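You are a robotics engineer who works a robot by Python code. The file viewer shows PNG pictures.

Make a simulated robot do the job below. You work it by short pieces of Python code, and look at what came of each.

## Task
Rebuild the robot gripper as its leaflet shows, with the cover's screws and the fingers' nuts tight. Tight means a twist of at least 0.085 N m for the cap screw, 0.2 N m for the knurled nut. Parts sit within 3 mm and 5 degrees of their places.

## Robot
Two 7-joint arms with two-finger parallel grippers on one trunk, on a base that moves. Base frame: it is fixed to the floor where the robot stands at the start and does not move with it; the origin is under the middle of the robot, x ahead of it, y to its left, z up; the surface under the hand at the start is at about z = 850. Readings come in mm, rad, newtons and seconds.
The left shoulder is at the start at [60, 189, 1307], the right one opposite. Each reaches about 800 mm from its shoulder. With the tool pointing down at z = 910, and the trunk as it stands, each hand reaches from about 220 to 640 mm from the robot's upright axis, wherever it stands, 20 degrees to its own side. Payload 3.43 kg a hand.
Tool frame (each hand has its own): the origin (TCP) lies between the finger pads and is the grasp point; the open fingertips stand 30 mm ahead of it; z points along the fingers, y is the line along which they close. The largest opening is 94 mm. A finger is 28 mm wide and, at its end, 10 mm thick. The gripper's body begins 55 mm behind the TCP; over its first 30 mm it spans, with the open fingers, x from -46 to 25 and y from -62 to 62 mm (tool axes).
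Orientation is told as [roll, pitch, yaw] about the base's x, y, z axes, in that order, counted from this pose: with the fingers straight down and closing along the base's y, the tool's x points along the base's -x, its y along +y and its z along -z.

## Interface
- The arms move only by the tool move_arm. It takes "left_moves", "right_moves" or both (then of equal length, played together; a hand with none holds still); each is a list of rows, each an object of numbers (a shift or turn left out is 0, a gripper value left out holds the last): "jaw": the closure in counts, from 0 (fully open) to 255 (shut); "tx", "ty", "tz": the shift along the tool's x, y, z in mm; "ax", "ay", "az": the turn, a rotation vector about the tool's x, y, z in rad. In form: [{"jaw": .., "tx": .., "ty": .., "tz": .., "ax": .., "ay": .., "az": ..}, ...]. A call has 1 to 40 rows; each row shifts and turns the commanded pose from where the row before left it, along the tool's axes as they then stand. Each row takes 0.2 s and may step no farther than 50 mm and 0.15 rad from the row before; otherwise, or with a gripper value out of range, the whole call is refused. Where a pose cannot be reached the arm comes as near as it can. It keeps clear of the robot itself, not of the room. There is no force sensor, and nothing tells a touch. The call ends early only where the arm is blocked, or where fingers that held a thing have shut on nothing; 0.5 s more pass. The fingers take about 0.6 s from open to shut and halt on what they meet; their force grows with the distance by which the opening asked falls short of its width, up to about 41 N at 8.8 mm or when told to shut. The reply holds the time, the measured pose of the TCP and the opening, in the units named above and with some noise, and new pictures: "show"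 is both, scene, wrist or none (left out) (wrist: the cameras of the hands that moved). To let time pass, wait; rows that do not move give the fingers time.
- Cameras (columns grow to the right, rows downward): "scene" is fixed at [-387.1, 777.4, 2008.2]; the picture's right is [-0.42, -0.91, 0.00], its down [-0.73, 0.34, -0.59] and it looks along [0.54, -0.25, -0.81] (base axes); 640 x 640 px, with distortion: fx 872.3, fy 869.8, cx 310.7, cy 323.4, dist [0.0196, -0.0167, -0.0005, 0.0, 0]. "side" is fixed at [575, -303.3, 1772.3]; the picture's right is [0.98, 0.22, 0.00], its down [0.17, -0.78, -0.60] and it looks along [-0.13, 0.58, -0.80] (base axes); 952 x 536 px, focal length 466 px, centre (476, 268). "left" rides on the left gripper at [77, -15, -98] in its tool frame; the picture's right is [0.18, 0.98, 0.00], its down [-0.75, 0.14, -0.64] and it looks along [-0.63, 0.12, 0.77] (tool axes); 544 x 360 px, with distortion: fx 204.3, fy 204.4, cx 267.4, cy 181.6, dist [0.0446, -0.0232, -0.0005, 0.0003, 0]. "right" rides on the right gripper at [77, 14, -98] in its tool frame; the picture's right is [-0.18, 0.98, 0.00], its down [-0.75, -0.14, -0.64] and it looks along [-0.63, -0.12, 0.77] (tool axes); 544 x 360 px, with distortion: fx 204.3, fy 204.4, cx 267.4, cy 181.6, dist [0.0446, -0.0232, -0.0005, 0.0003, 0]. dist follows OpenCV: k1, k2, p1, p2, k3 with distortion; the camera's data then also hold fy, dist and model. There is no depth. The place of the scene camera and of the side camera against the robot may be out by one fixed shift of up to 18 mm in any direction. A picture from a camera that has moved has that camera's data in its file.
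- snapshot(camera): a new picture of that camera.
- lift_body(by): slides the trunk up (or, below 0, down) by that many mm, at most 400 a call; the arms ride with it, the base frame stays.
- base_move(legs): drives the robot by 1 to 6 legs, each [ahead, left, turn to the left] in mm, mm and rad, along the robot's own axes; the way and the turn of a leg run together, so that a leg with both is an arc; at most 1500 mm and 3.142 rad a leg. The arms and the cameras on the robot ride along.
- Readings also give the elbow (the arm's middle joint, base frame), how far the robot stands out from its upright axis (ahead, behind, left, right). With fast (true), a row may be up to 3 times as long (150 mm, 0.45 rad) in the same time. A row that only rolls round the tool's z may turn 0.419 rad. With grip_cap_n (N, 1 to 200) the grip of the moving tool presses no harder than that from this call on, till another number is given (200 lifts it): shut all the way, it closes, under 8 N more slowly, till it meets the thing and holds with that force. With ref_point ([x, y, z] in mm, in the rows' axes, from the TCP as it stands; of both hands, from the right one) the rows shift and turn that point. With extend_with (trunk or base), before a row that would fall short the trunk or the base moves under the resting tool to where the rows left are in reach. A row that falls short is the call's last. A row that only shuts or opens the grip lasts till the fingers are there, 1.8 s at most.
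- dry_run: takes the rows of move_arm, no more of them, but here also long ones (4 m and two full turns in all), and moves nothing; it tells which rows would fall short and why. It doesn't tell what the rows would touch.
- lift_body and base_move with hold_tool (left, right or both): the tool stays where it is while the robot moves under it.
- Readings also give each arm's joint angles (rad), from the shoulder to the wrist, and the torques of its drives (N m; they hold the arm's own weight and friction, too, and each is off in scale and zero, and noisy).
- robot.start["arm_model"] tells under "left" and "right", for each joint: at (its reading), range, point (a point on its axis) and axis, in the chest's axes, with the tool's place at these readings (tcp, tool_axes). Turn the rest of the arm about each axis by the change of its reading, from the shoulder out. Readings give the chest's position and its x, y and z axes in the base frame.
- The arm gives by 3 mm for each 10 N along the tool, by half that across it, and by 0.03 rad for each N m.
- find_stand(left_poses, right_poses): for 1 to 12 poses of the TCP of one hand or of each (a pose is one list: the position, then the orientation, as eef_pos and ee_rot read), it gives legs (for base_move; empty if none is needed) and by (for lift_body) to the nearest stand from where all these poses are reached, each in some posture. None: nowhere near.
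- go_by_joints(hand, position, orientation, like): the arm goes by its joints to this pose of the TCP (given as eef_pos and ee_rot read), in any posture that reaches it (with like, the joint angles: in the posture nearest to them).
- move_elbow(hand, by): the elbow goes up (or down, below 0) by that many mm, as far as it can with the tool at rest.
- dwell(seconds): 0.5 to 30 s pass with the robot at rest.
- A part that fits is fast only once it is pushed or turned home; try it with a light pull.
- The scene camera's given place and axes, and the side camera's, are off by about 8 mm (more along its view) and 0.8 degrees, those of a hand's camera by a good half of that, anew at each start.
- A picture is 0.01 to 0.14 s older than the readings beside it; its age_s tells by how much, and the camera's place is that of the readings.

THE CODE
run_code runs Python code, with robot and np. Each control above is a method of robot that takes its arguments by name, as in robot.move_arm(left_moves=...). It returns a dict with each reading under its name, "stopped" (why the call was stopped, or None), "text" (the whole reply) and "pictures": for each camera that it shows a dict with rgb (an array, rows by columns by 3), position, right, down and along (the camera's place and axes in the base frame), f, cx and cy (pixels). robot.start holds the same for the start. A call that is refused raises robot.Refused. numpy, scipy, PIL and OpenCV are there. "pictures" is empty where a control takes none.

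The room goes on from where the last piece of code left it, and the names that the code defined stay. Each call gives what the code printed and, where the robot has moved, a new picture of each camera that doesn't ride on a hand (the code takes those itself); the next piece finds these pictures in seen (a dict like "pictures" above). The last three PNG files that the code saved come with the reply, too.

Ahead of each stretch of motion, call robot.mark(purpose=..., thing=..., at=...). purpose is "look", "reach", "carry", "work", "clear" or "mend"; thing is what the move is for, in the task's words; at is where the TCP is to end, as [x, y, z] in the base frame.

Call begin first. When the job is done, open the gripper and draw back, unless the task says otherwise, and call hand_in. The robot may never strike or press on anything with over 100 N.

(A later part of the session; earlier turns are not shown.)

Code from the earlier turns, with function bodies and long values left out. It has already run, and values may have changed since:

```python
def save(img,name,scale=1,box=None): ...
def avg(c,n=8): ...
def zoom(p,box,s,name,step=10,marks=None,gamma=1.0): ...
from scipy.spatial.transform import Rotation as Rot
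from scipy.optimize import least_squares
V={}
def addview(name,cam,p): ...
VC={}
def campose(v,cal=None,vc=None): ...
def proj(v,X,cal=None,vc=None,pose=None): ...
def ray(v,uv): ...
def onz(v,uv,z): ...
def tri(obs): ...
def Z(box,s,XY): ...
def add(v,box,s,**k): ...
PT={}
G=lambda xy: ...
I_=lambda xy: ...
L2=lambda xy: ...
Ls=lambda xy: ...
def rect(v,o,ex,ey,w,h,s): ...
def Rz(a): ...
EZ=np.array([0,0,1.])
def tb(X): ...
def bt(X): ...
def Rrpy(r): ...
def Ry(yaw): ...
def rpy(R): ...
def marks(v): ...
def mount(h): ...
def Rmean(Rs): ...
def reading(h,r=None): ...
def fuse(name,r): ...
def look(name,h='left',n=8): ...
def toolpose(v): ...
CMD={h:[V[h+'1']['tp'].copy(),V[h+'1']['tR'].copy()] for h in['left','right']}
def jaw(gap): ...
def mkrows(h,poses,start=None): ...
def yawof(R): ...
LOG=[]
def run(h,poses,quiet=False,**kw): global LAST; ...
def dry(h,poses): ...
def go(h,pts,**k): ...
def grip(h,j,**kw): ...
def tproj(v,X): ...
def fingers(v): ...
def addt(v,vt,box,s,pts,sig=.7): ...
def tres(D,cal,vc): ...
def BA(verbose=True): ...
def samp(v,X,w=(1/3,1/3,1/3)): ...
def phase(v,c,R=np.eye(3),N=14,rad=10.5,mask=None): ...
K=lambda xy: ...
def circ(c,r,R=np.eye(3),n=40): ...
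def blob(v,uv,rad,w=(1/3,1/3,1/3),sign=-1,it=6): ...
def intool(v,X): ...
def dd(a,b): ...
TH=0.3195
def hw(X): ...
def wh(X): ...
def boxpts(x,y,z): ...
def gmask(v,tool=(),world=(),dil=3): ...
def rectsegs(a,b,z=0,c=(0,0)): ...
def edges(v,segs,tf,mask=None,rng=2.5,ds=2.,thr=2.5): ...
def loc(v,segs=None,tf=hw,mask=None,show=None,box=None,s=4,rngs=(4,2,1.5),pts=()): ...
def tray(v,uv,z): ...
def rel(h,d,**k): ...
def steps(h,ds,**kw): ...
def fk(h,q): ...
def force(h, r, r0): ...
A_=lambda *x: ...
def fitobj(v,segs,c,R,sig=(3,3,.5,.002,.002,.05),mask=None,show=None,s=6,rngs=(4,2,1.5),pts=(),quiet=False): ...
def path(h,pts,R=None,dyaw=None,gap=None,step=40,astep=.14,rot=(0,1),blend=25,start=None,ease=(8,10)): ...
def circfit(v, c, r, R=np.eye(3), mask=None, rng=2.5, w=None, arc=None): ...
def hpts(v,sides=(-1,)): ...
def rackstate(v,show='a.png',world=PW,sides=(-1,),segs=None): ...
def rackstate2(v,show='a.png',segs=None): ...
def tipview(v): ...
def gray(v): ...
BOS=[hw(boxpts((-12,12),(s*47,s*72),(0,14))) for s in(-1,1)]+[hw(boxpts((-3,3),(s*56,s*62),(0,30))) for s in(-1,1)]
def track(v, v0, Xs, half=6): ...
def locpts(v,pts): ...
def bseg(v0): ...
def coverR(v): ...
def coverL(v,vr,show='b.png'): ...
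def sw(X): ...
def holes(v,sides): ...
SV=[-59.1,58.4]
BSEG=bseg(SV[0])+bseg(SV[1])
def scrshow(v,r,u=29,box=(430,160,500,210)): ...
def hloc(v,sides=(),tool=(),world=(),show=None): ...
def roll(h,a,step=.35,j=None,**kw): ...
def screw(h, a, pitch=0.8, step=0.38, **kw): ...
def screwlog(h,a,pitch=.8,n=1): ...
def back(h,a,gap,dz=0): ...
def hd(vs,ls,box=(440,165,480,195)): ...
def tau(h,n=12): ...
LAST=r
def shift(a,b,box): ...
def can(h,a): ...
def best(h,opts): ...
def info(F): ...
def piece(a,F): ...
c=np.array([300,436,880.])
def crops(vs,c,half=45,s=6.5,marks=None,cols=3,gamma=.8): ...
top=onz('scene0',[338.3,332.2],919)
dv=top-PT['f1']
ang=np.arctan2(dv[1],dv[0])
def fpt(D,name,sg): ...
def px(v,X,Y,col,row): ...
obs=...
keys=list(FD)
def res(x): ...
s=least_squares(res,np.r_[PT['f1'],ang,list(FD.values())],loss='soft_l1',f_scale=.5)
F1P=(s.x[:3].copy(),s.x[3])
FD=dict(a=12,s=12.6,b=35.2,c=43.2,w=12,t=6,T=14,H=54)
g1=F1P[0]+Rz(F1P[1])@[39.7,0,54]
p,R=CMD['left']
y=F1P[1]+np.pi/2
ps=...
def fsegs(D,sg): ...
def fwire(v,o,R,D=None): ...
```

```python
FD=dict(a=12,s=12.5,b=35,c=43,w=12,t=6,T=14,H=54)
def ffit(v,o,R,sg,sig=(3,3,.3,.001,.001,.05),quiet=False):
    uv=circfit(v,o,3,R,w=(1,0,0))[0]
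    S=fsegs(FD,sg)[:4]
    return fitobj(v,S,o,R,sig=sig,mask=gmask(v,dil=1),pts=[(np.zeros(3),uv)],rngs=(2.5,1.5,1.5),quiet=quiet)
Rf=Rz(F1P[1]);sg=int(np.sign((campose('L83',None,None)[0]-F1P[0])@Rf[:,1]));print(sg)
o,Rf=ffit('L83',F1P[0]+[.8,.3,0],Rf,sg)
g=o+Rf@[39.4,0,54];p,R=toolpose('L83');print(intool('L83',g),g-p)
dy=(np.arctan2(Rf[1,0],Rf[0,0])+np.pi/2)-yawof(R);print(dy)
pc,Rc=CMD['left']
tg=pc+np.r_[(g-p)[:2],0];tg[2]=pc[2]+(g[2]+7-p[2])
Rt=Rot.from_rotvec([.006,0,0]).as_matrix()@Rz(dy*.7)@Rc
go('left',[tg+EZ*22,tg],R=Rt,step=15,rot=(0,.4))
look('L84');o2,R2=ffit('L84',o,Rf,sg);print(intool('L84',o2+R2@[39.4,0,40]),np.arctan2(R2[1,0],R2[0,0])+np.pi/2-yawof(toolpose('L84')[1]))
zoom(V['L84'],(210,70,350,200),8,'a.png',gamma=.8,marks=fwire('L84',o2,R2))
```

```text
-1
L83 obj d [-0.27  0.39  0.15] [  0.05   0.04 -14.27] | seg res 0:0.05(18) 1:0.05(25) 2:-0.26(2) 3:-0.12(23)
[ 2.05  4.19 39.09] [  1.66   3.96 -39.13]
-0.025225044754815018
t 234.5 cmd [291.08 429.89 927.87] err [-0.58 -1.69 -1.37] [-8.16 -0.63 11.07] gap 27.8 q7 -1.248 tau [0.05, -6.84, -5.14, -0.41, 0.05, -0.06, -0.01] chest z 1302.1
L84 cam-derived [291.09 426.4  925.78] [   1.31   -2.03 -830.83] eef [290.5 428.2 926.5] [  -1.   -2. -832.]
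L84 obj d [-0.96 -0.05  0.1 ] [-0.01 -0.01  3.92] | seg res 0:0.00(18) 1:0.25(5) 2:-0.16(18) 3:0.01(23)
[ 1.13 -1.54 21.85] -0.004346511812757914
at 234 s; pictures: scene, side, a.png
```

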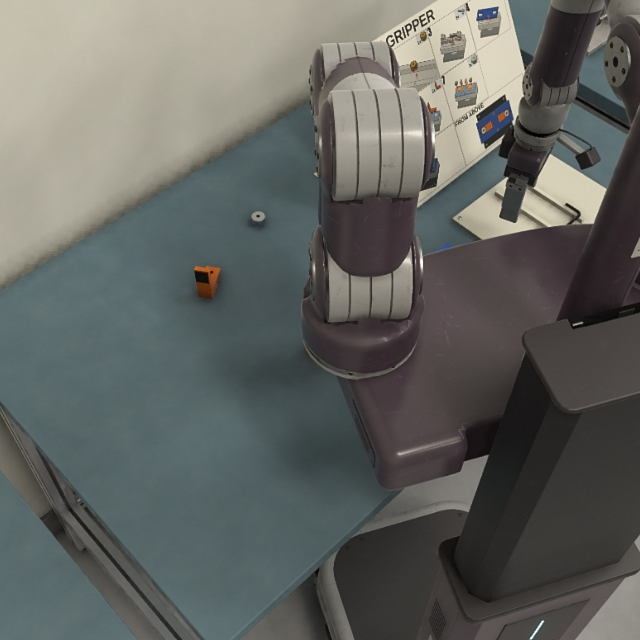

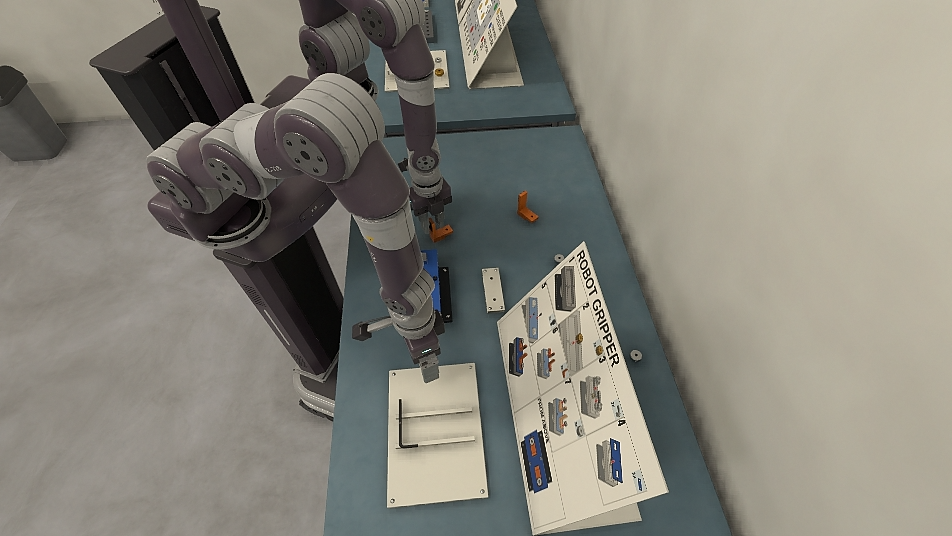

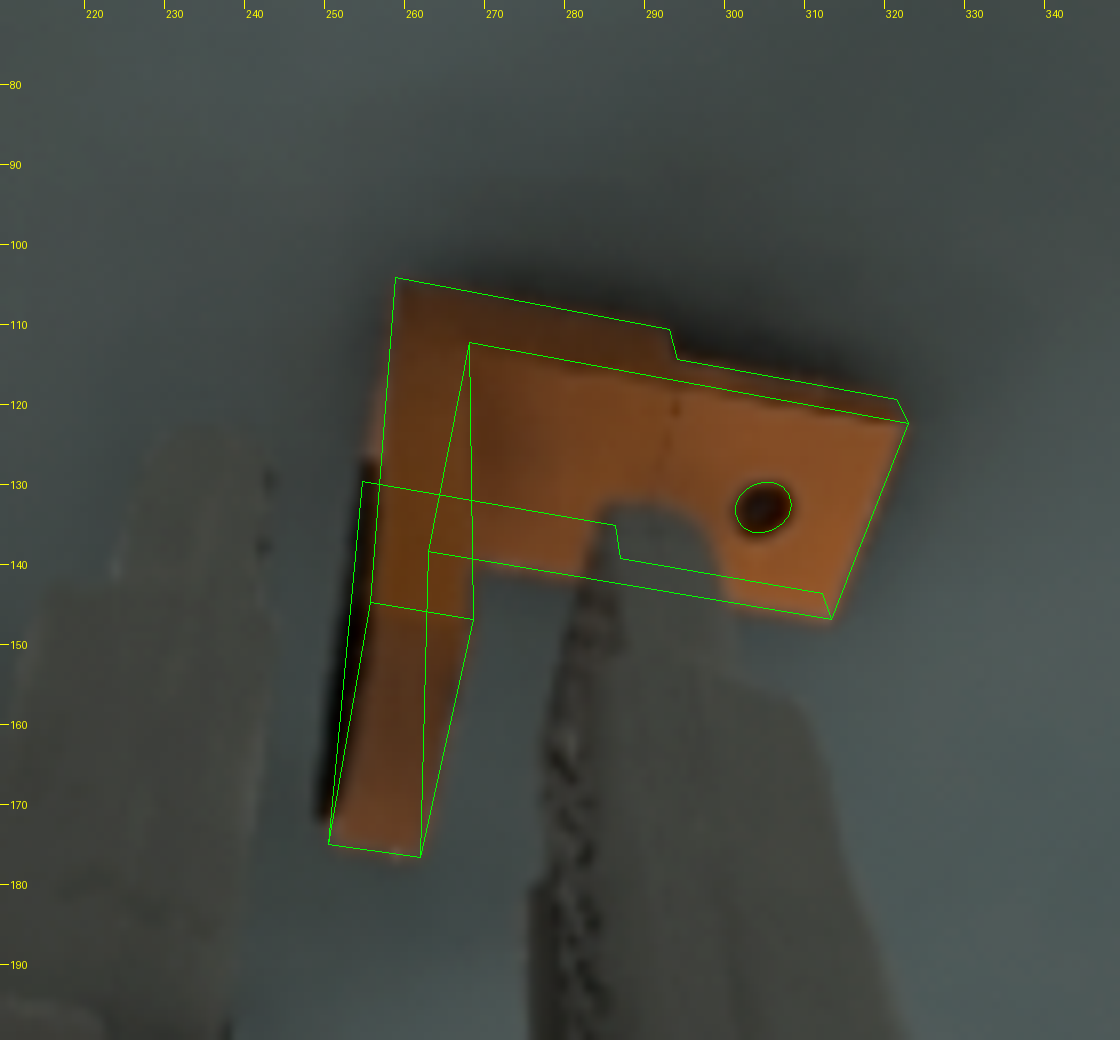

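```python
p,R=CMD['left'];p=p+R@[.6,-1.2,0]
run('left',[(p,R,jaw(16)),(p,R,255)])
assert 7<LAST['left_finger_gap']<11
tgt=hw([0,58.4-39.6+2.3,103])
robot.mark(purpose="carry",thing="finger",at=[float(x) for x in hw([0,18.9,81.5])])
ps=[(p+EZ*d,R,None) for d in (1.5,5,11,20)]
ps+=path('left',[[p[0],p[1]-10,1042],[tgt[0],tgt[1],1042],tgt],R=Ry(TH),rot=(0.1,.85),step=25,start=(ps[-1][0],R),ease=(60,6),blend=40)
print(len(ps));dry('left',ps)
run('left',ps);F2=LAST
look('L85');look('R85','right');print(LAST['left_joint angles'])
pt,Rt=toolpose('L85')
Rin=np.array([[0,-1,0],[-1,0,0],[0,0,-1.]]).T   # finger axes in tool axes
o=pt+Rt@[.5,39.6,61.85];o3,R3=ffit('L85',o,Rt@Rin,-1,sig=(2,1,.4,.003,.003,.01))
OIN=intool('L85',o3);RIN=Rt.T@R3;print(OIN,Rot.from_matrix(RIN@Rin.T).as_rotvec())
a=zoom(V['L85'],(150,40,390,240),4.5,'a.png',gamma=.8,marks=fwire('L85',o3,R3)+[proj('L85',hw(circ([0,58.4,29.2],2.5)))]);b=zoom(V['R85'],(344,60,544,260),4.5,'a.png',gamma=.8);save(np.hstack([a,b]),'a.png')
```

```text
t 235.6 cmd [289.78 429.54 927.86] err [ 0.02 -0.04 -1.66] [-8.16 -0.63 11.07] gap 9.0 q7 -1.246 tau [-0.11, -6.57, -5.64, -0.42, -0.02, 0.0, 0.02] chest z 1302.1
17
left hand would fall short: row 7, 8, 9, 10, 11, 12, 13, 14 (row 7: the arm would meet the robot's body; short by 18.0 mm and 0.105 rad; another posture of the arm reaches the last pose; with extend_with the robot looks for a place from which the rows are in reach)
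t 237.2 cmd [ 312.17  273.63 1014.3 ] err [-25.87 150.17 -23.9 ] [   -0.4     -7.38 -1030.49] gap 9.0 q7 -1.154 tau [-0.01, -6.03, -5.88, -0.98, -0.09, 0.04, -0.08] chest z 1302.1
L85 cam-derived [287.33 423.17 990.24] [   4.17   -4.91 -710.04] eef [286.3 423.8 990.4] [   1.   -7. -711.]
R85 cam-derived [383.15  56.48 986.78] [  2.82  -1.62 651.31] eef [383.7  57.1 987.4] [  3.  -1. 653.]
[-0.258, -0.038, 1.363, 1.808, 0.843, 0.0, -1.154]
L85 obj d [-0.01  0.17  0.68] [ 0.1  -0.09 -7.59] | seg res 0:-0.02(18) 1:0.16(19) 2:-0.10(18) 3:-0.10(23)
[ 0.62 39.73 61.17] [-0.   -0.    0.01]
at 237 s; pictures: scene, side, a.png
```

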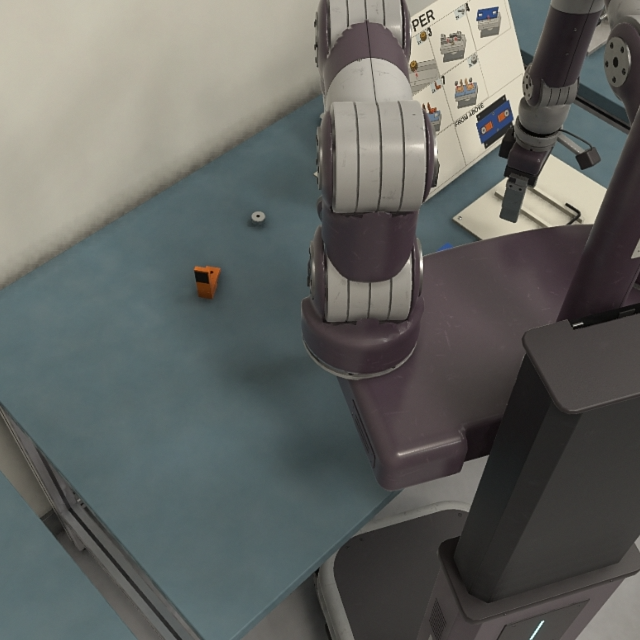

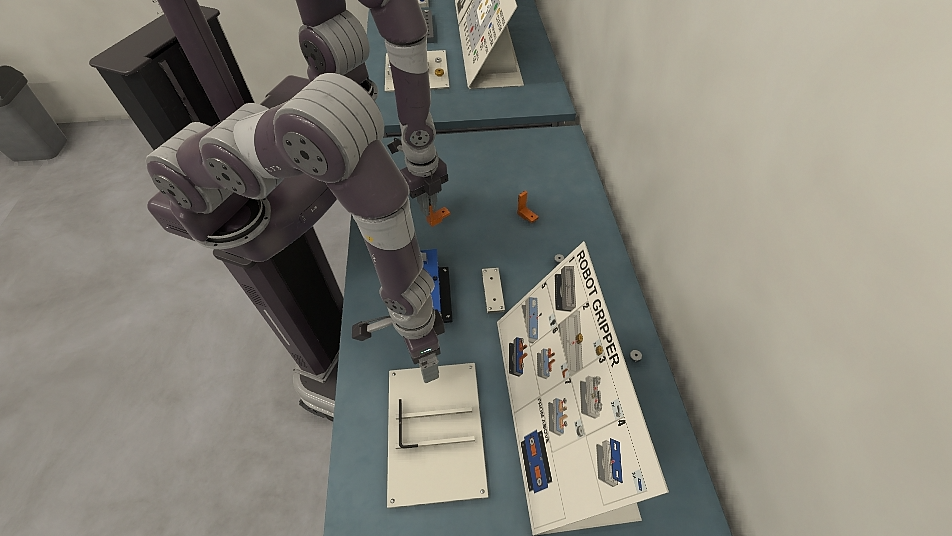

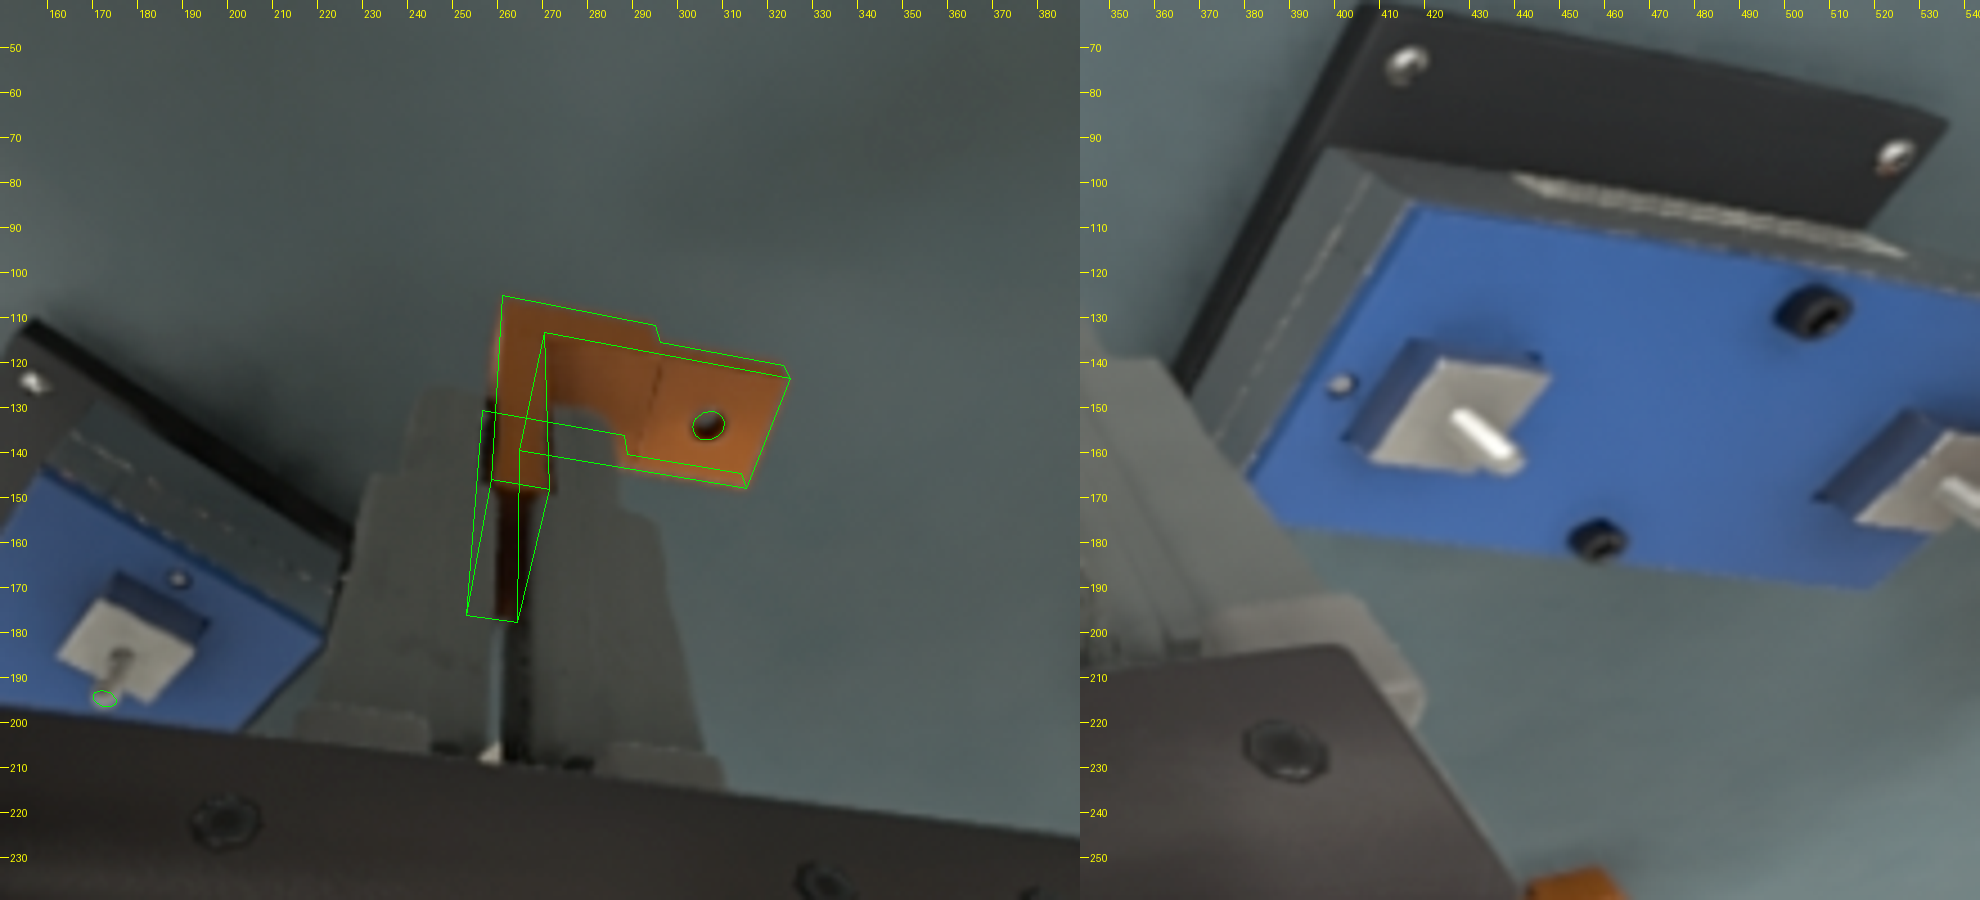

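```python
print(LAST['text'][:700])
print([ (np.round(a[0],1),round(yawof(a[1]),3)) for a in ps[4:8]])
```

```text
t: 237.2
left_eef_pos: [286.3, 423.8, 990.4]
left_ee_rot: [0.001, -0.007, -0.711]
left_finger_gap: 9.0
left_joint angles: [-0.258, -0.038, 1.363, 1.808, 0.843, 0.0, -1.154]
left_joint torques: [-0.01, -6.03, -5.88, -0.98, -0.09, 0.04, -0.08]
left_elbow: [251.7, 438.1, 1465.8]
left hand out of reach, approached as far as the arm can: row 7 (row 7: the arm would meet the robot's body; short by 20.0 mm and 0.122 rad)
right_eef_pos: [383.7, 57.1, 987.4]
right_ee_rot: [0.003, -0.001, 0.653]
right_finger_gap: 79.9
right_joint angles: [0.066, 1.056, -0.206, 2.217, 0.037, 0.077, -0.897]
right_joint torques: [-0.15, -15.85, -7.06, -1.28, -0.08, -0.02, -0.01]
right_elbow: [328.2, 67.1, 1459.3]
left jo
[(array([289.8, 427.4, 968. ]), np.float64(-0.843)), (array([289.8, 425. , 990.3]), np.float64(-0.736)), (array([ 289.9,  421.9, 1011.9]), np.float64(-0.601)), (array([ 291.2,  411.6, 1030.9]), np.float64(-0.466))]
at 237 s; pictures: none, as the robot has not moved
```

```python
def run(h,poses,quiet=False,**kw):
    global LAST
    for i in range(0,len(poses),40):
        ps=poses[i:i+40]
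        r=robot.move_arm(**{h+'_moves':mkrows(h,ps)},**kw);LAST=r
        CMD[h]=[ps[-1][0].copy(),ps[-1][1].copy()];LOG.append((h,CMD[h],r))
        p,R=reading(h)
        if not quiet: print('t',r['t'],'cmd',CMD[h][0],'err',p-CMD[h][0],Rot.from_matrix(R@CMD[h][1].T).as_rotvec()*1000,'gap',r[h+'_finger_gap'],'q7',r[h+'_joint angles'][6],'tau',r[h+'_joint torques'],'chest z',r['chest position'][2])
        if r['stopped'] or 'out of reach' in r['text']:
            print('STOPPED',r['text']);CMD[h]=[p,R];raise RuntimeError('stopped')
    return r
def ok(h,ps,quiet=False):
    r=robot.dry_run(**{h+'_moves':mkrows(h,ps[:40])});g='every row is in reach' in r['text']
    if not g and not quiet: print(r['text'][:400])
    return g
p,R=reading('left')
CMD['left']=[p+[0,.8,1.5],Rot.from_rotvec([.008,.001,-.011]).as_matrix()@R]
tgt=hw([0.6,58.4-39.7+2.3,103])
for xo in (335,350,365,380):
    ps=path('left',[[xo,400,1010],[xo,350,1037],[tgt[0]+4,tgt[1]+3,1034],tgt],R=Ry(TH),rot=(0.05,.9),step=25,ease=(20,6),blend=30)
    if ok('left',ps): break
else: raise SystemExit
print(xo,len(ps))
run('left',ps);F2=LAST
look('L86');look('R86','right');print(LAST['left_joint angles'])
def held(v): pt,Rt=toolpose(v);return pt+Rt@OIN,Rt@RIN
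def fboxes():
    return [OIN+boxpts((-13,44),(-13,13),(-14,0))@RIN.T,OIN+boxpts((34,45),(-13,13),(-14,54))@RIN.T]
hloc('L86',tool=fboxes())
o3,R3=held('L86');print(wh(o3),np.arctan2(R3[1,0],R3[0,0])-TH+np.pi/2)
a=zoom(V['L86'],(150,40,390,240),4.5,'a.png',gamma=.8,marks=fwire('L86',o3,R3)+[proj('L86',hw(circ([0,v,29.2],2.5))) for v in SV]);b=zoom(V['R86'],(344,60,544,260),4.5,'a.png',gamma=.8);save(np.hstack([a,b]),'a.png')
```

```text
335 11
t 240.3 cmd [ 312.77  273.73 1014.3 ] err [ 5.03  0.37 -0.3 ] [-6.95 -1.29 12.5 ] gap 9.0 q7 1.141 tau [-0.23, -9.95, -7.37, -2.16, 0.08, -0.11, -0.08] chest z 1304.3
L86 cam-derived [ 315.8   273.15 1014.59] [ -7.83   0.04 332.15] eef [ 317.8  274.1 1014. ] [ -7.   1. 332.]
R86 cam-derived [383.27  56.09 986.6 ] [  3.    -1.87 650.91] eef [383.8  56.7 987.3] [  3.  -1. 653.]
[-0.681, 0.192, 1.115, 1.539, 0.014, 0.284, 1.141]
L86 vc [-0.61  4.39  2.91] [26.52 -0.17  0.37] | 0:0.74(84) 1:-0.46(17) 2:0.26(38) 3:-0.13(35) 4:-0.62(21) 5:-0.07(20) 6:0.84(13) 7:-0.23(15) 8:-0.47(21) 9:-0.69(3) 11:0.68(2)
  true-cmd [ 6.47 -1.48 -1.47] [-20.06  21.3   12.09] tcp [  7.07  19.52 101.53] yaw rel 0.012
[ 4.34 58.47 39.93] 0.004654938174700973
at 240 s; pictures: scene, side, a.png
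```

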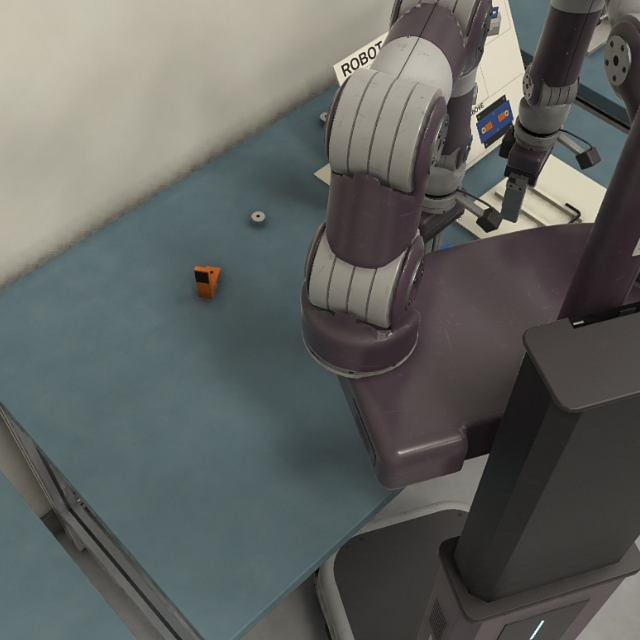

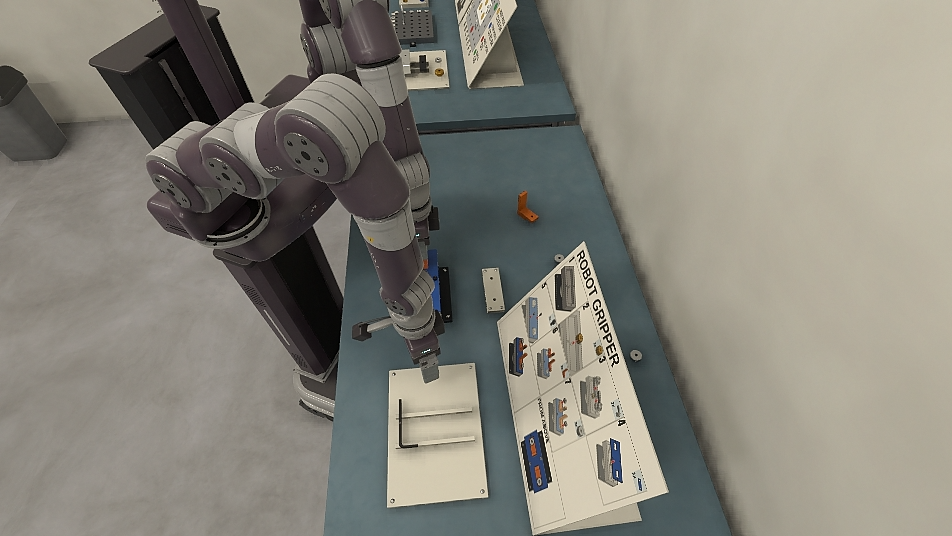

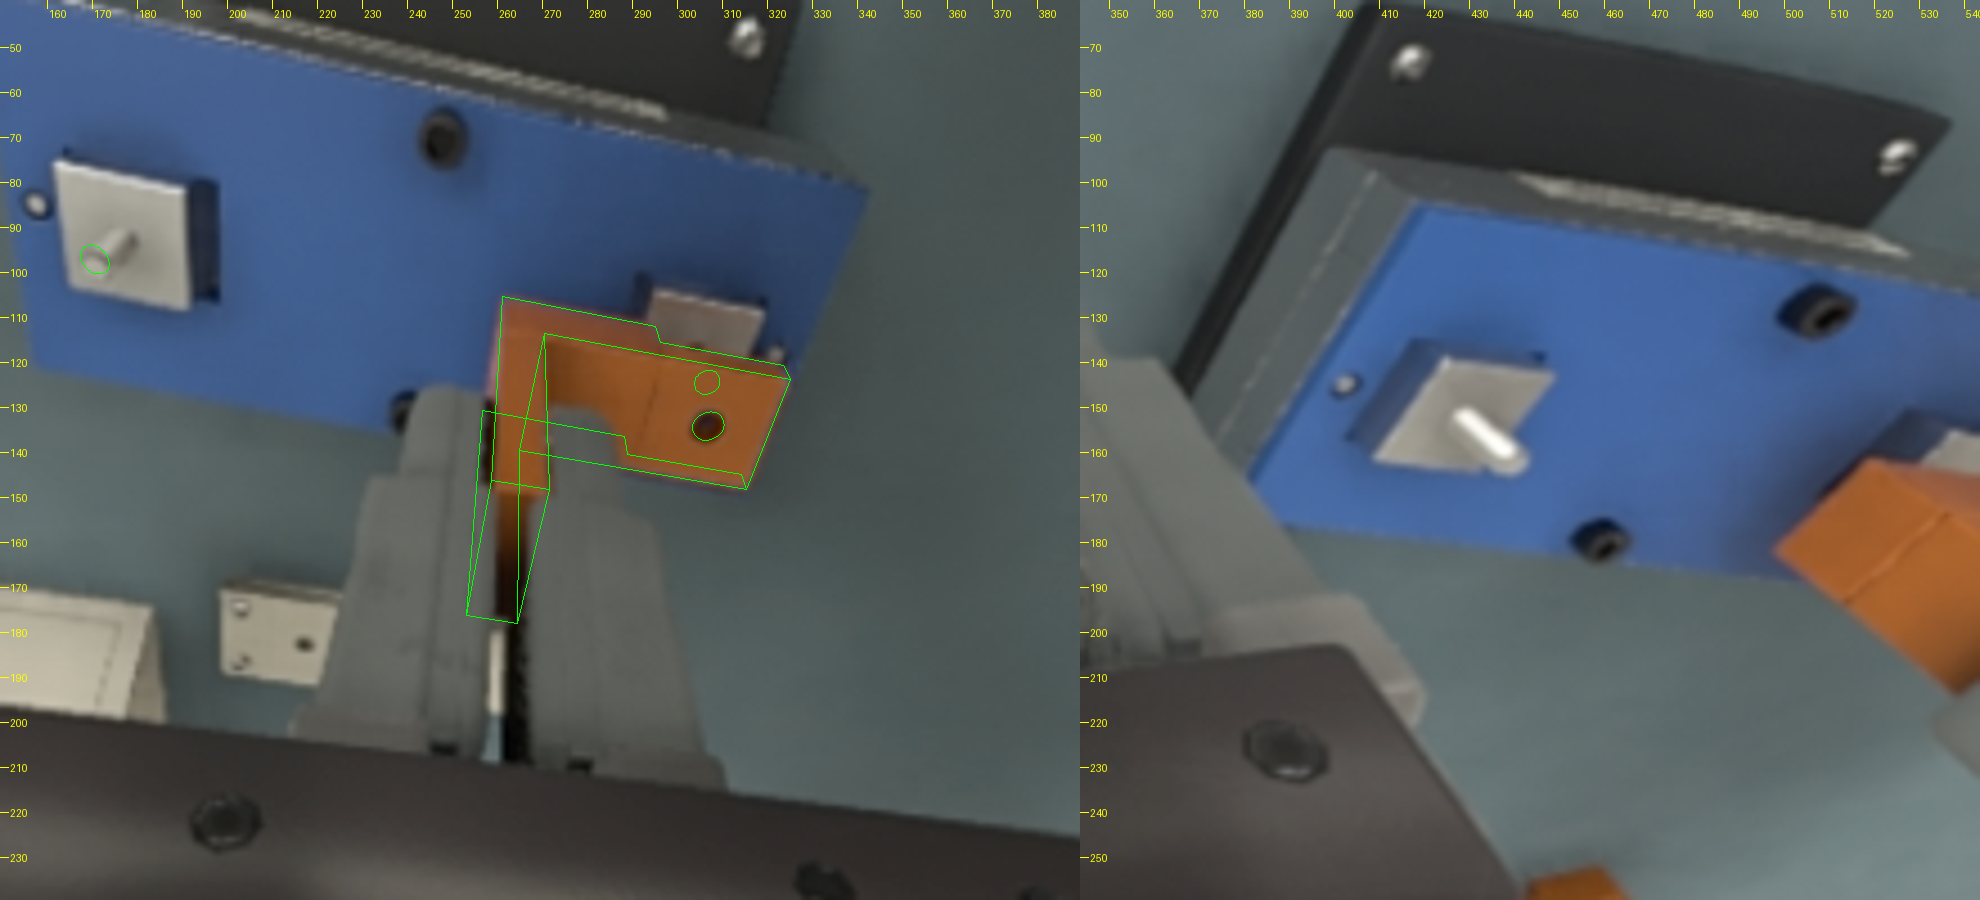

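```python
def bloc(v,tool=(),world=(),segs=None,pts=(),st=1.5,sr=.003):
    segs=BSEG if segs is None else segs
    VC[v]=np.zeros(6)
    for rng in(4,2,1.5,1.5):
        m2=gmask(v,tool,list(world)+BOS[2:],dil=1)
        X,n,uv,g,k=edges(v,segs,hw,m2,rng,ds=1);Xw=hw(X);w=np.minimum(1,g/8)/.7
        for it in range(3):
            f=lambda e:((proj(v,Xw,vc={v:e})-uv)*n).sum(1)
            ww=w/np.sqrt(1+(f(VC[v])/(.4*rng))**2)
            VC[v]=least_squares(lambda e:np.concatenate([f(e)*ww,e/np.array([st]*3+[sr]*3)*2.5]+[(proj(v,a,vc={v:e})-b)/.2 for a,b in pts]),VC[v],x_scale=[1,1,1,.003,.003,.003]).x
    r=f(VC[v]);p,R=toolpose(v);c=V[v]['cmd']
    print(v,'vc',VC[v][:3],VC[v][3:]*1000,'|',' '.join('%d:%.2f(%d)'%(j,np.median(r[k==j]),(k==j).sum()) for j in np.unique(k)))
    print('  true-cmd',(p-c[0])@Rz(TH),Rot.from_matrix(R@c[1].T).as_rotvec()*1000,'tcp',wh(p),'yaw rel %.3f'%(yawof(R)-TH))
    return p,R
bloc('L86',tool=fboxes())
o3,R3=held('L86');print(wh(o3),np.arctan2(R3[1,0],R3[0,0])-TH+np.pi/2, R3[:,2]@Rz(TH))
def bmarks(v): return [proj(v,hw(np.array([a,b]))) for a,b in BSEG]+[proj(v,hw(circ([0,s,29.2],2.5))) for s in SV]+[proj(v,hw(circ([u,0,10.3],4.4))) for u in(-29,29)]
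a=zoom(V['L86'],(150,55,260,155),8,'a.png',gamma=.8,marks=bmarks('L86'));b=zoom(V['L86'],(280,90,335,140),16,'a.png',gamma=.8,marks=fwire('L86',o3,R3)+bmarks('L86'));save(np.hstack([a,b]),'a.png')
```

```text
L86 vc [-0.19 -0.41 -0.29] [ 0.49 -0.32  0.31] | 0:0.16(21) 1:-0.07(20) 2:0.50(16) 3:-0.14(20) 4:0.03(21) 5:-0.00(4) 7:0.23(3)
  true-cmd [ 3.3  -1.69 -0.09] [-7.47 -1.47 12.14] tcp [  3.9   19.31 102.91] yaw rel 0.012
[ 2.74 58.56 41.45] 0.0045446664174826346 [0.   0.01 1.  ]
at 240 s; pictures: a.png
```

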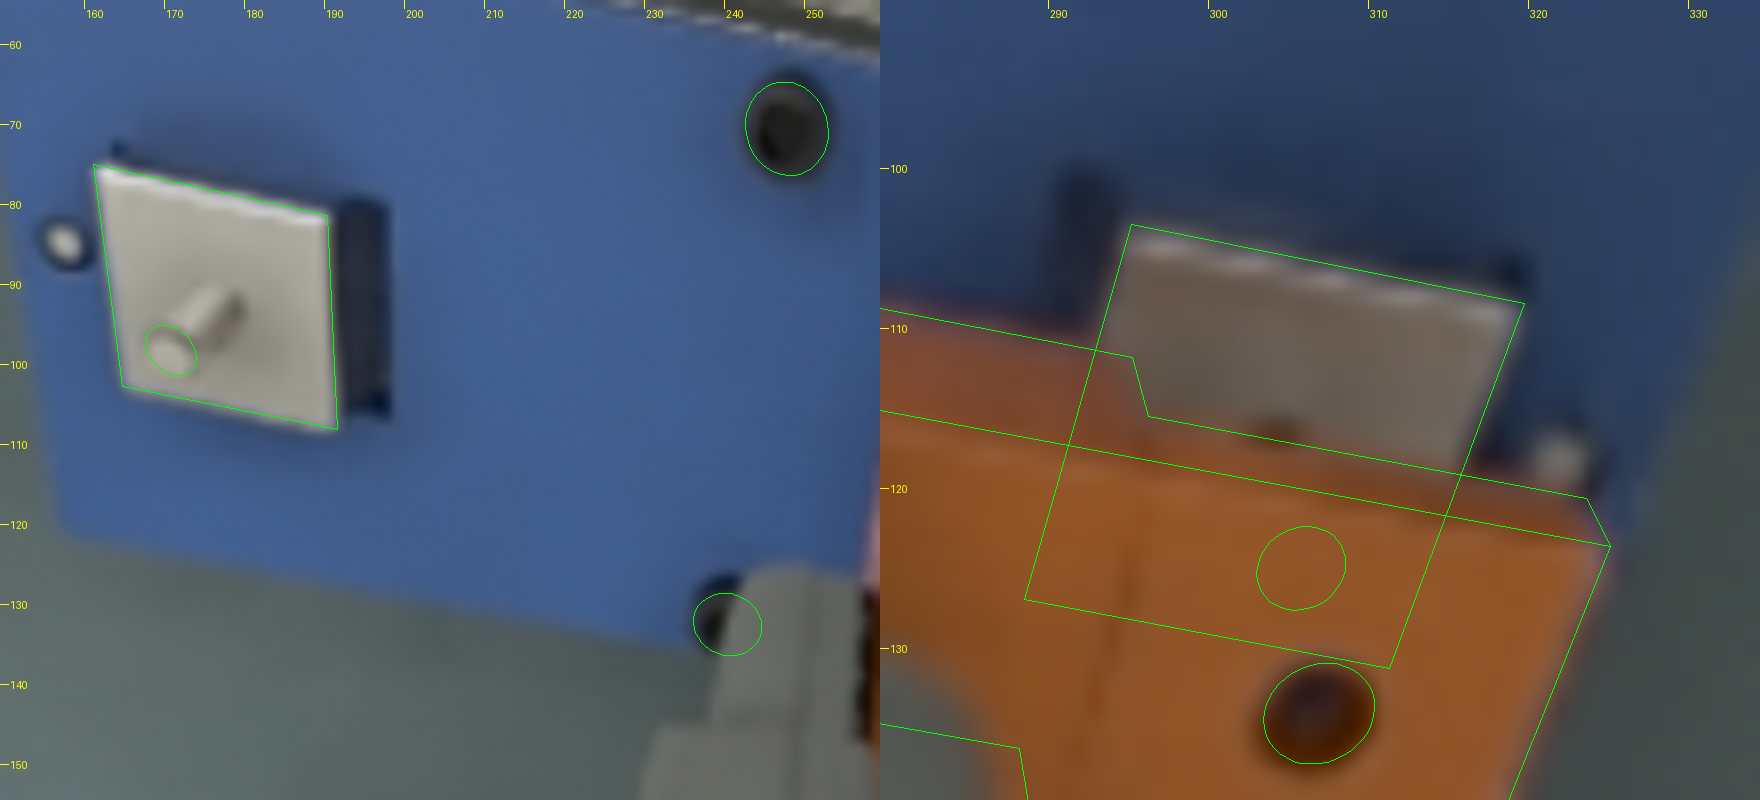

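```python
CMD['left'][0]=CMD['left'][0]+[3.5,1.0,0]
steps('left',[[-2.9,-.15,-2.5],[0,0,-2.2]])
def fchk(v,show=True):
    look(v);bloc(v,tool=fboxes())
    o3,R3=held(v);print('hole',wh(o3),'yaw',(np.arctan2(R3[1,0],R3[0,0])-TH+np.pi)%np.pi-np.pi/2,'force',force('left',LAST,F2))
    if show:
        u=proj(v,o3).round().astype(int)
        zoom(V[v],(u[0]-35,u[1]-35,u[0]+35,u[1]+25),14,'a.png',gamma=.7,marks=fwire(v,o3,R3)+bmarks(v))
    return wh(o3)
fchk('L87')
```

```text
t 241.1 cmd [ 313.57  273.67 1009.6 ] err [ 0.63 -1.17 -0.5 ] [-7.59  0.6  12.51] gap 9.0 q7 1.148 tau [0.4, -9.33, -7.57, -1.94, 0.03, -0.08, -0.1] chest z 1304.3
L87 cam-derived [ 312.99  271.93 1009.35] [-10.33   1.32 331.47] eef [ 314.2  272.5 1009.1] [ -7.   3. 332.]
L87 vc [-0.1  -0.54 -0.13] [ 0.54 -0.11  0.07] | 0:0.11(21) 1:-0.10(20) 2:0.36(13) 3:-0.09(20)
  true-cmd [-0.95 -1.61 -0.66] [-9.2  -0.27 12.12] tcp [ 0.39 19.09 97.64] yaw rel 0.012
hole [-0.86 58.26 36.13] yaw 0.004536941577065523 force [-1.52 -0.84  0.04]
at 241 s; pictures: scene, side, a.png
```

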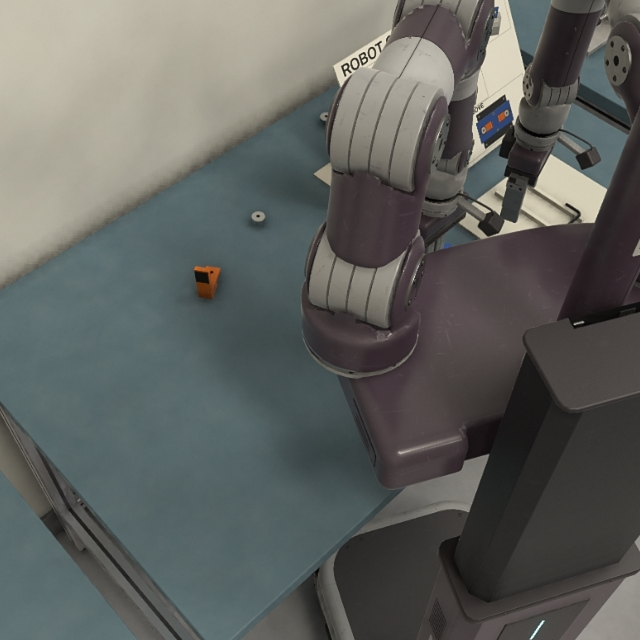

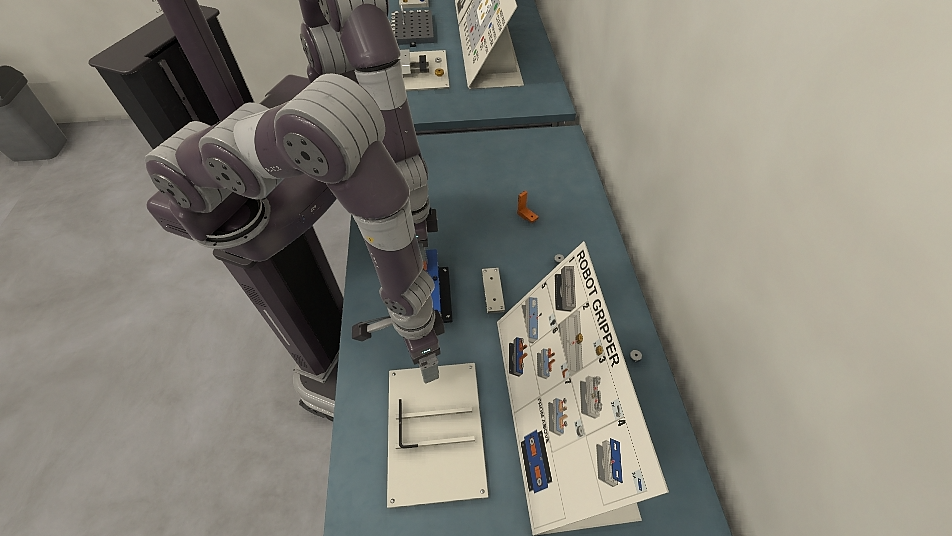

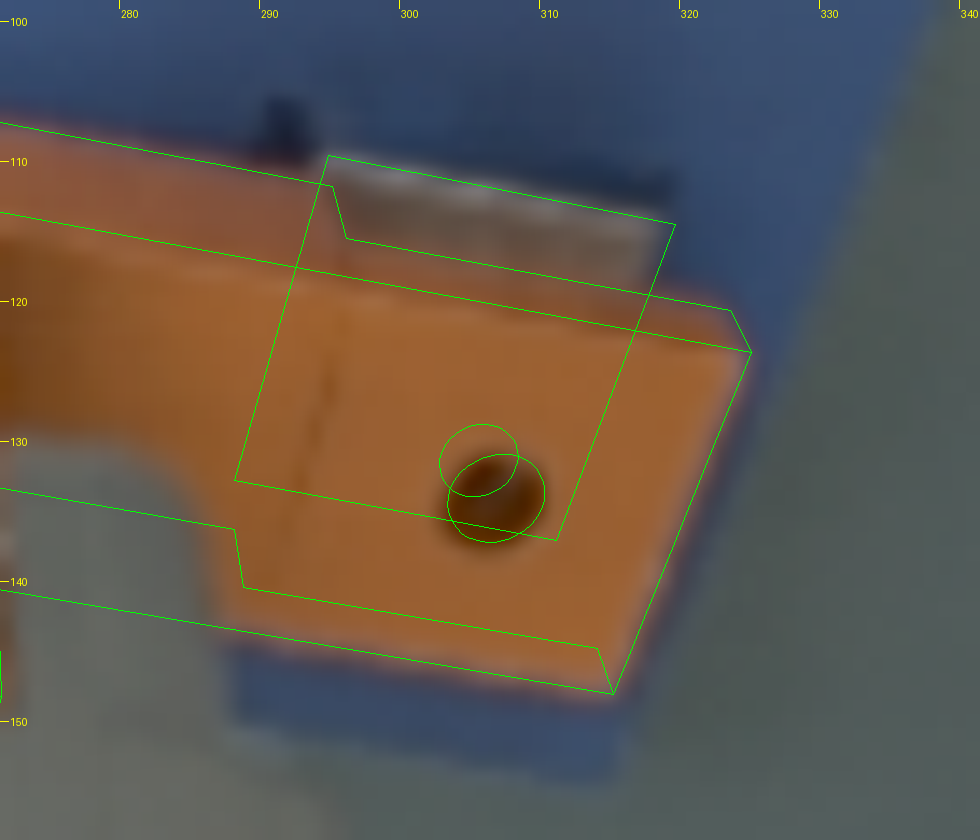

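```python
steps('left',[[.7,0,-.5],[0,0,-1.5],[0,0,-1.5]])
h=fchk('L88')
if h[2]<33.6:
    steps('left',[[0,0,-3],[0,0,-3],[0,0,-2]])
    h=fchk('L89')
    if h[2]<25.8:
        steps('left',[[0,0,-3],[0,0,-(h[2]-19.7-3+.8)]])
        h=fchk('L90')
```

```text
t 242.0 cmd [ 314.23  273.89 1006.1 ] err [ 0.47 -0.89 -0.7 ] [-7.59  0.6  12.51] gap 9.0 q7 1.145 tau [0.03, -9.65, -7.11, -2.18, 0.06, -0.13, -0.04] chest z 1304.3
L88 cam-derived [ 313.32  270.85 1006.46] [ -9.77   0.09 330.38] eef [ 314.7  273.  1005.4] [ -7.   3. 332.]
L88 vc [ 0.16 -0.33  0.23] [0.3  0.2  0.11] | 0:0.18(21) 1:-0.03(20) 2:0.41(15) 3:-0.08(20)
  true-cmd [-1.   -1.64 -0.58] [-8.39 -0.84 11.74] tcp [ 1.04 19.06 94.22] yaw rel 0.012
hole [-0.15 58.27 32.73] yaw 0.004156001217472394 force [-0.72 -0.15  1.15]
t 242.9 cmd [314.23 273.89 998.1 ] err [-0.23 -1.69 -0.7 ] [-8.85 -1.93 12.5 ] gap 9.0 q7 1.143 tau [-0.49, -9.72, -7.21, -1.51, 0.0, -0.02, 0.02] chest z 1304.3
L89 cam-derived [314.78 271.53 997.74] [ -9.92   2.87 330.16] eef [314.  272.2 997.4] [ -9.   1. 332.]
L89 vc [ 0.13 -0.04  0.22] [0.09 0.13 0.02] | 0:0.16(21) 1:-0.10(20) 2:0.41(13) 3:-0.10(17)
  true-cmd [-0.41 -1.81 -0.74] [-9.53 -1.06 11.66] tcp [ 1.62 18.89 86.06] yaw rel 0.012
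hole [ 0.42 58.03 24.53] yaw 0.004072738682948884 force [ 0.6  -0.54 -0.22]
t 243.5 cmd [314.23 273.89 992.47] err [ 0.67 -1.09  2.93] [-3.16 -0.01 12.5 ] gap 9.0 q7 1.162 tau [-0.56, -7.06, -5.38, -1.33, 0.06, -0.39, -0.06] chest z 1306.1
L90 cam-derived [314.29 271.68 995.29] [ -1.21  -0.07 332.27] eef [314.9 272.8 995.4] [ -3.   1. 332.]
L90 vc [-0.51 -0.73 -0.26] [ 0.67 -0.45  0.08] | 0:0.12(21) 1:-0.01(20) 2:0.42(13) 3:-0.07(19)
  true-cmd [-0.84 -2.4   2.55] [-2.72  0.21 12.28] tcp [ 1.2  18.3  83.72] yaw rel 0.012
hole [ 0.03 57.86 22.46] yaw 0.004689171627968225 force [0.29 1.15 9.92]
at 244 s; pictures: scene, side, a.png
```

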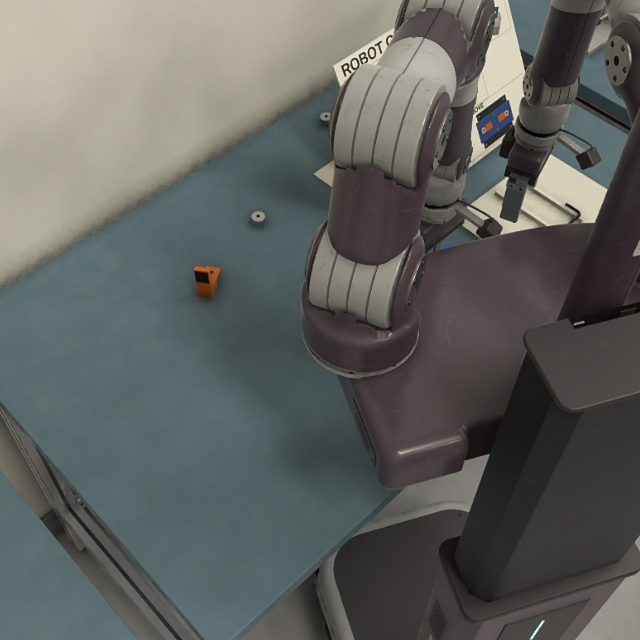

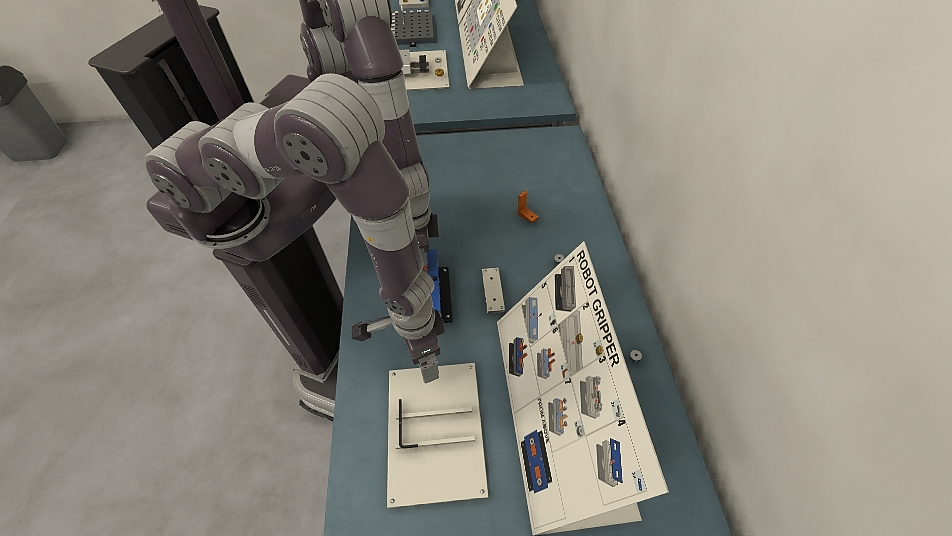

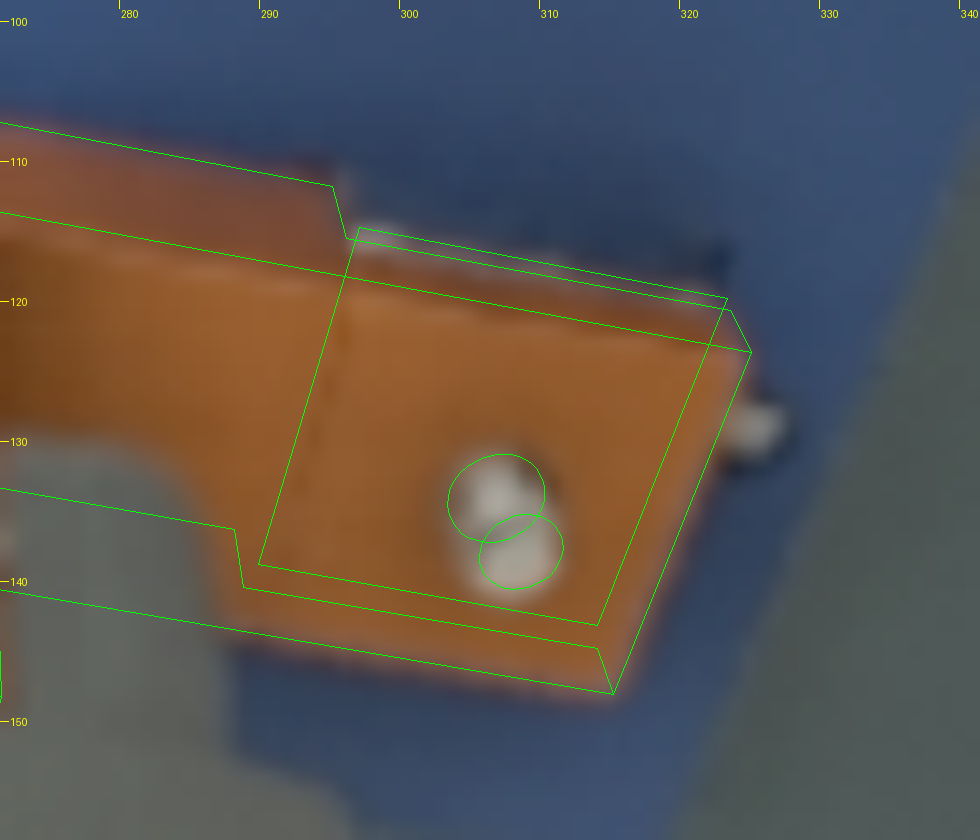

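```python
look('R90','right')
o3,R3=held('L90')
a=zoom(V['R90'],(474,130,544,200),12,'a.png',gamma=.7,marks=fwire('R90',o3,R3)+bmarks('R90'))
b=zoom(V['R90'],(474,130,544,200),12,'a.png',gamma=.7)
save(np.hstack([a,b]),'b.png')
Rf0=Rz(F1P[1]-.012)
ims=[]
for v,box in (('L72',(10,55,90,125)),('L54',(405,100,485,170))):
    uv=circfit(v,F1P[0],3,w=(1,0,0))[0];dd=uv-proj(v,F1P[0])
    ims.append(zoom(V[v],box,11,'a.png',gamma=.55,marks=[m+dd for m in fwire(v,F1P[0],Rf0)]))
save(np.hstack(ims),'a.png')
```

```text
R90 cam-derived [382.82  56.65 987.37] [  4.12  -2.9  652.53] eef [383.5  56.5 987.4] [  3.  -1. 653.]
at 244 s; pictures: b.png, a.png
```

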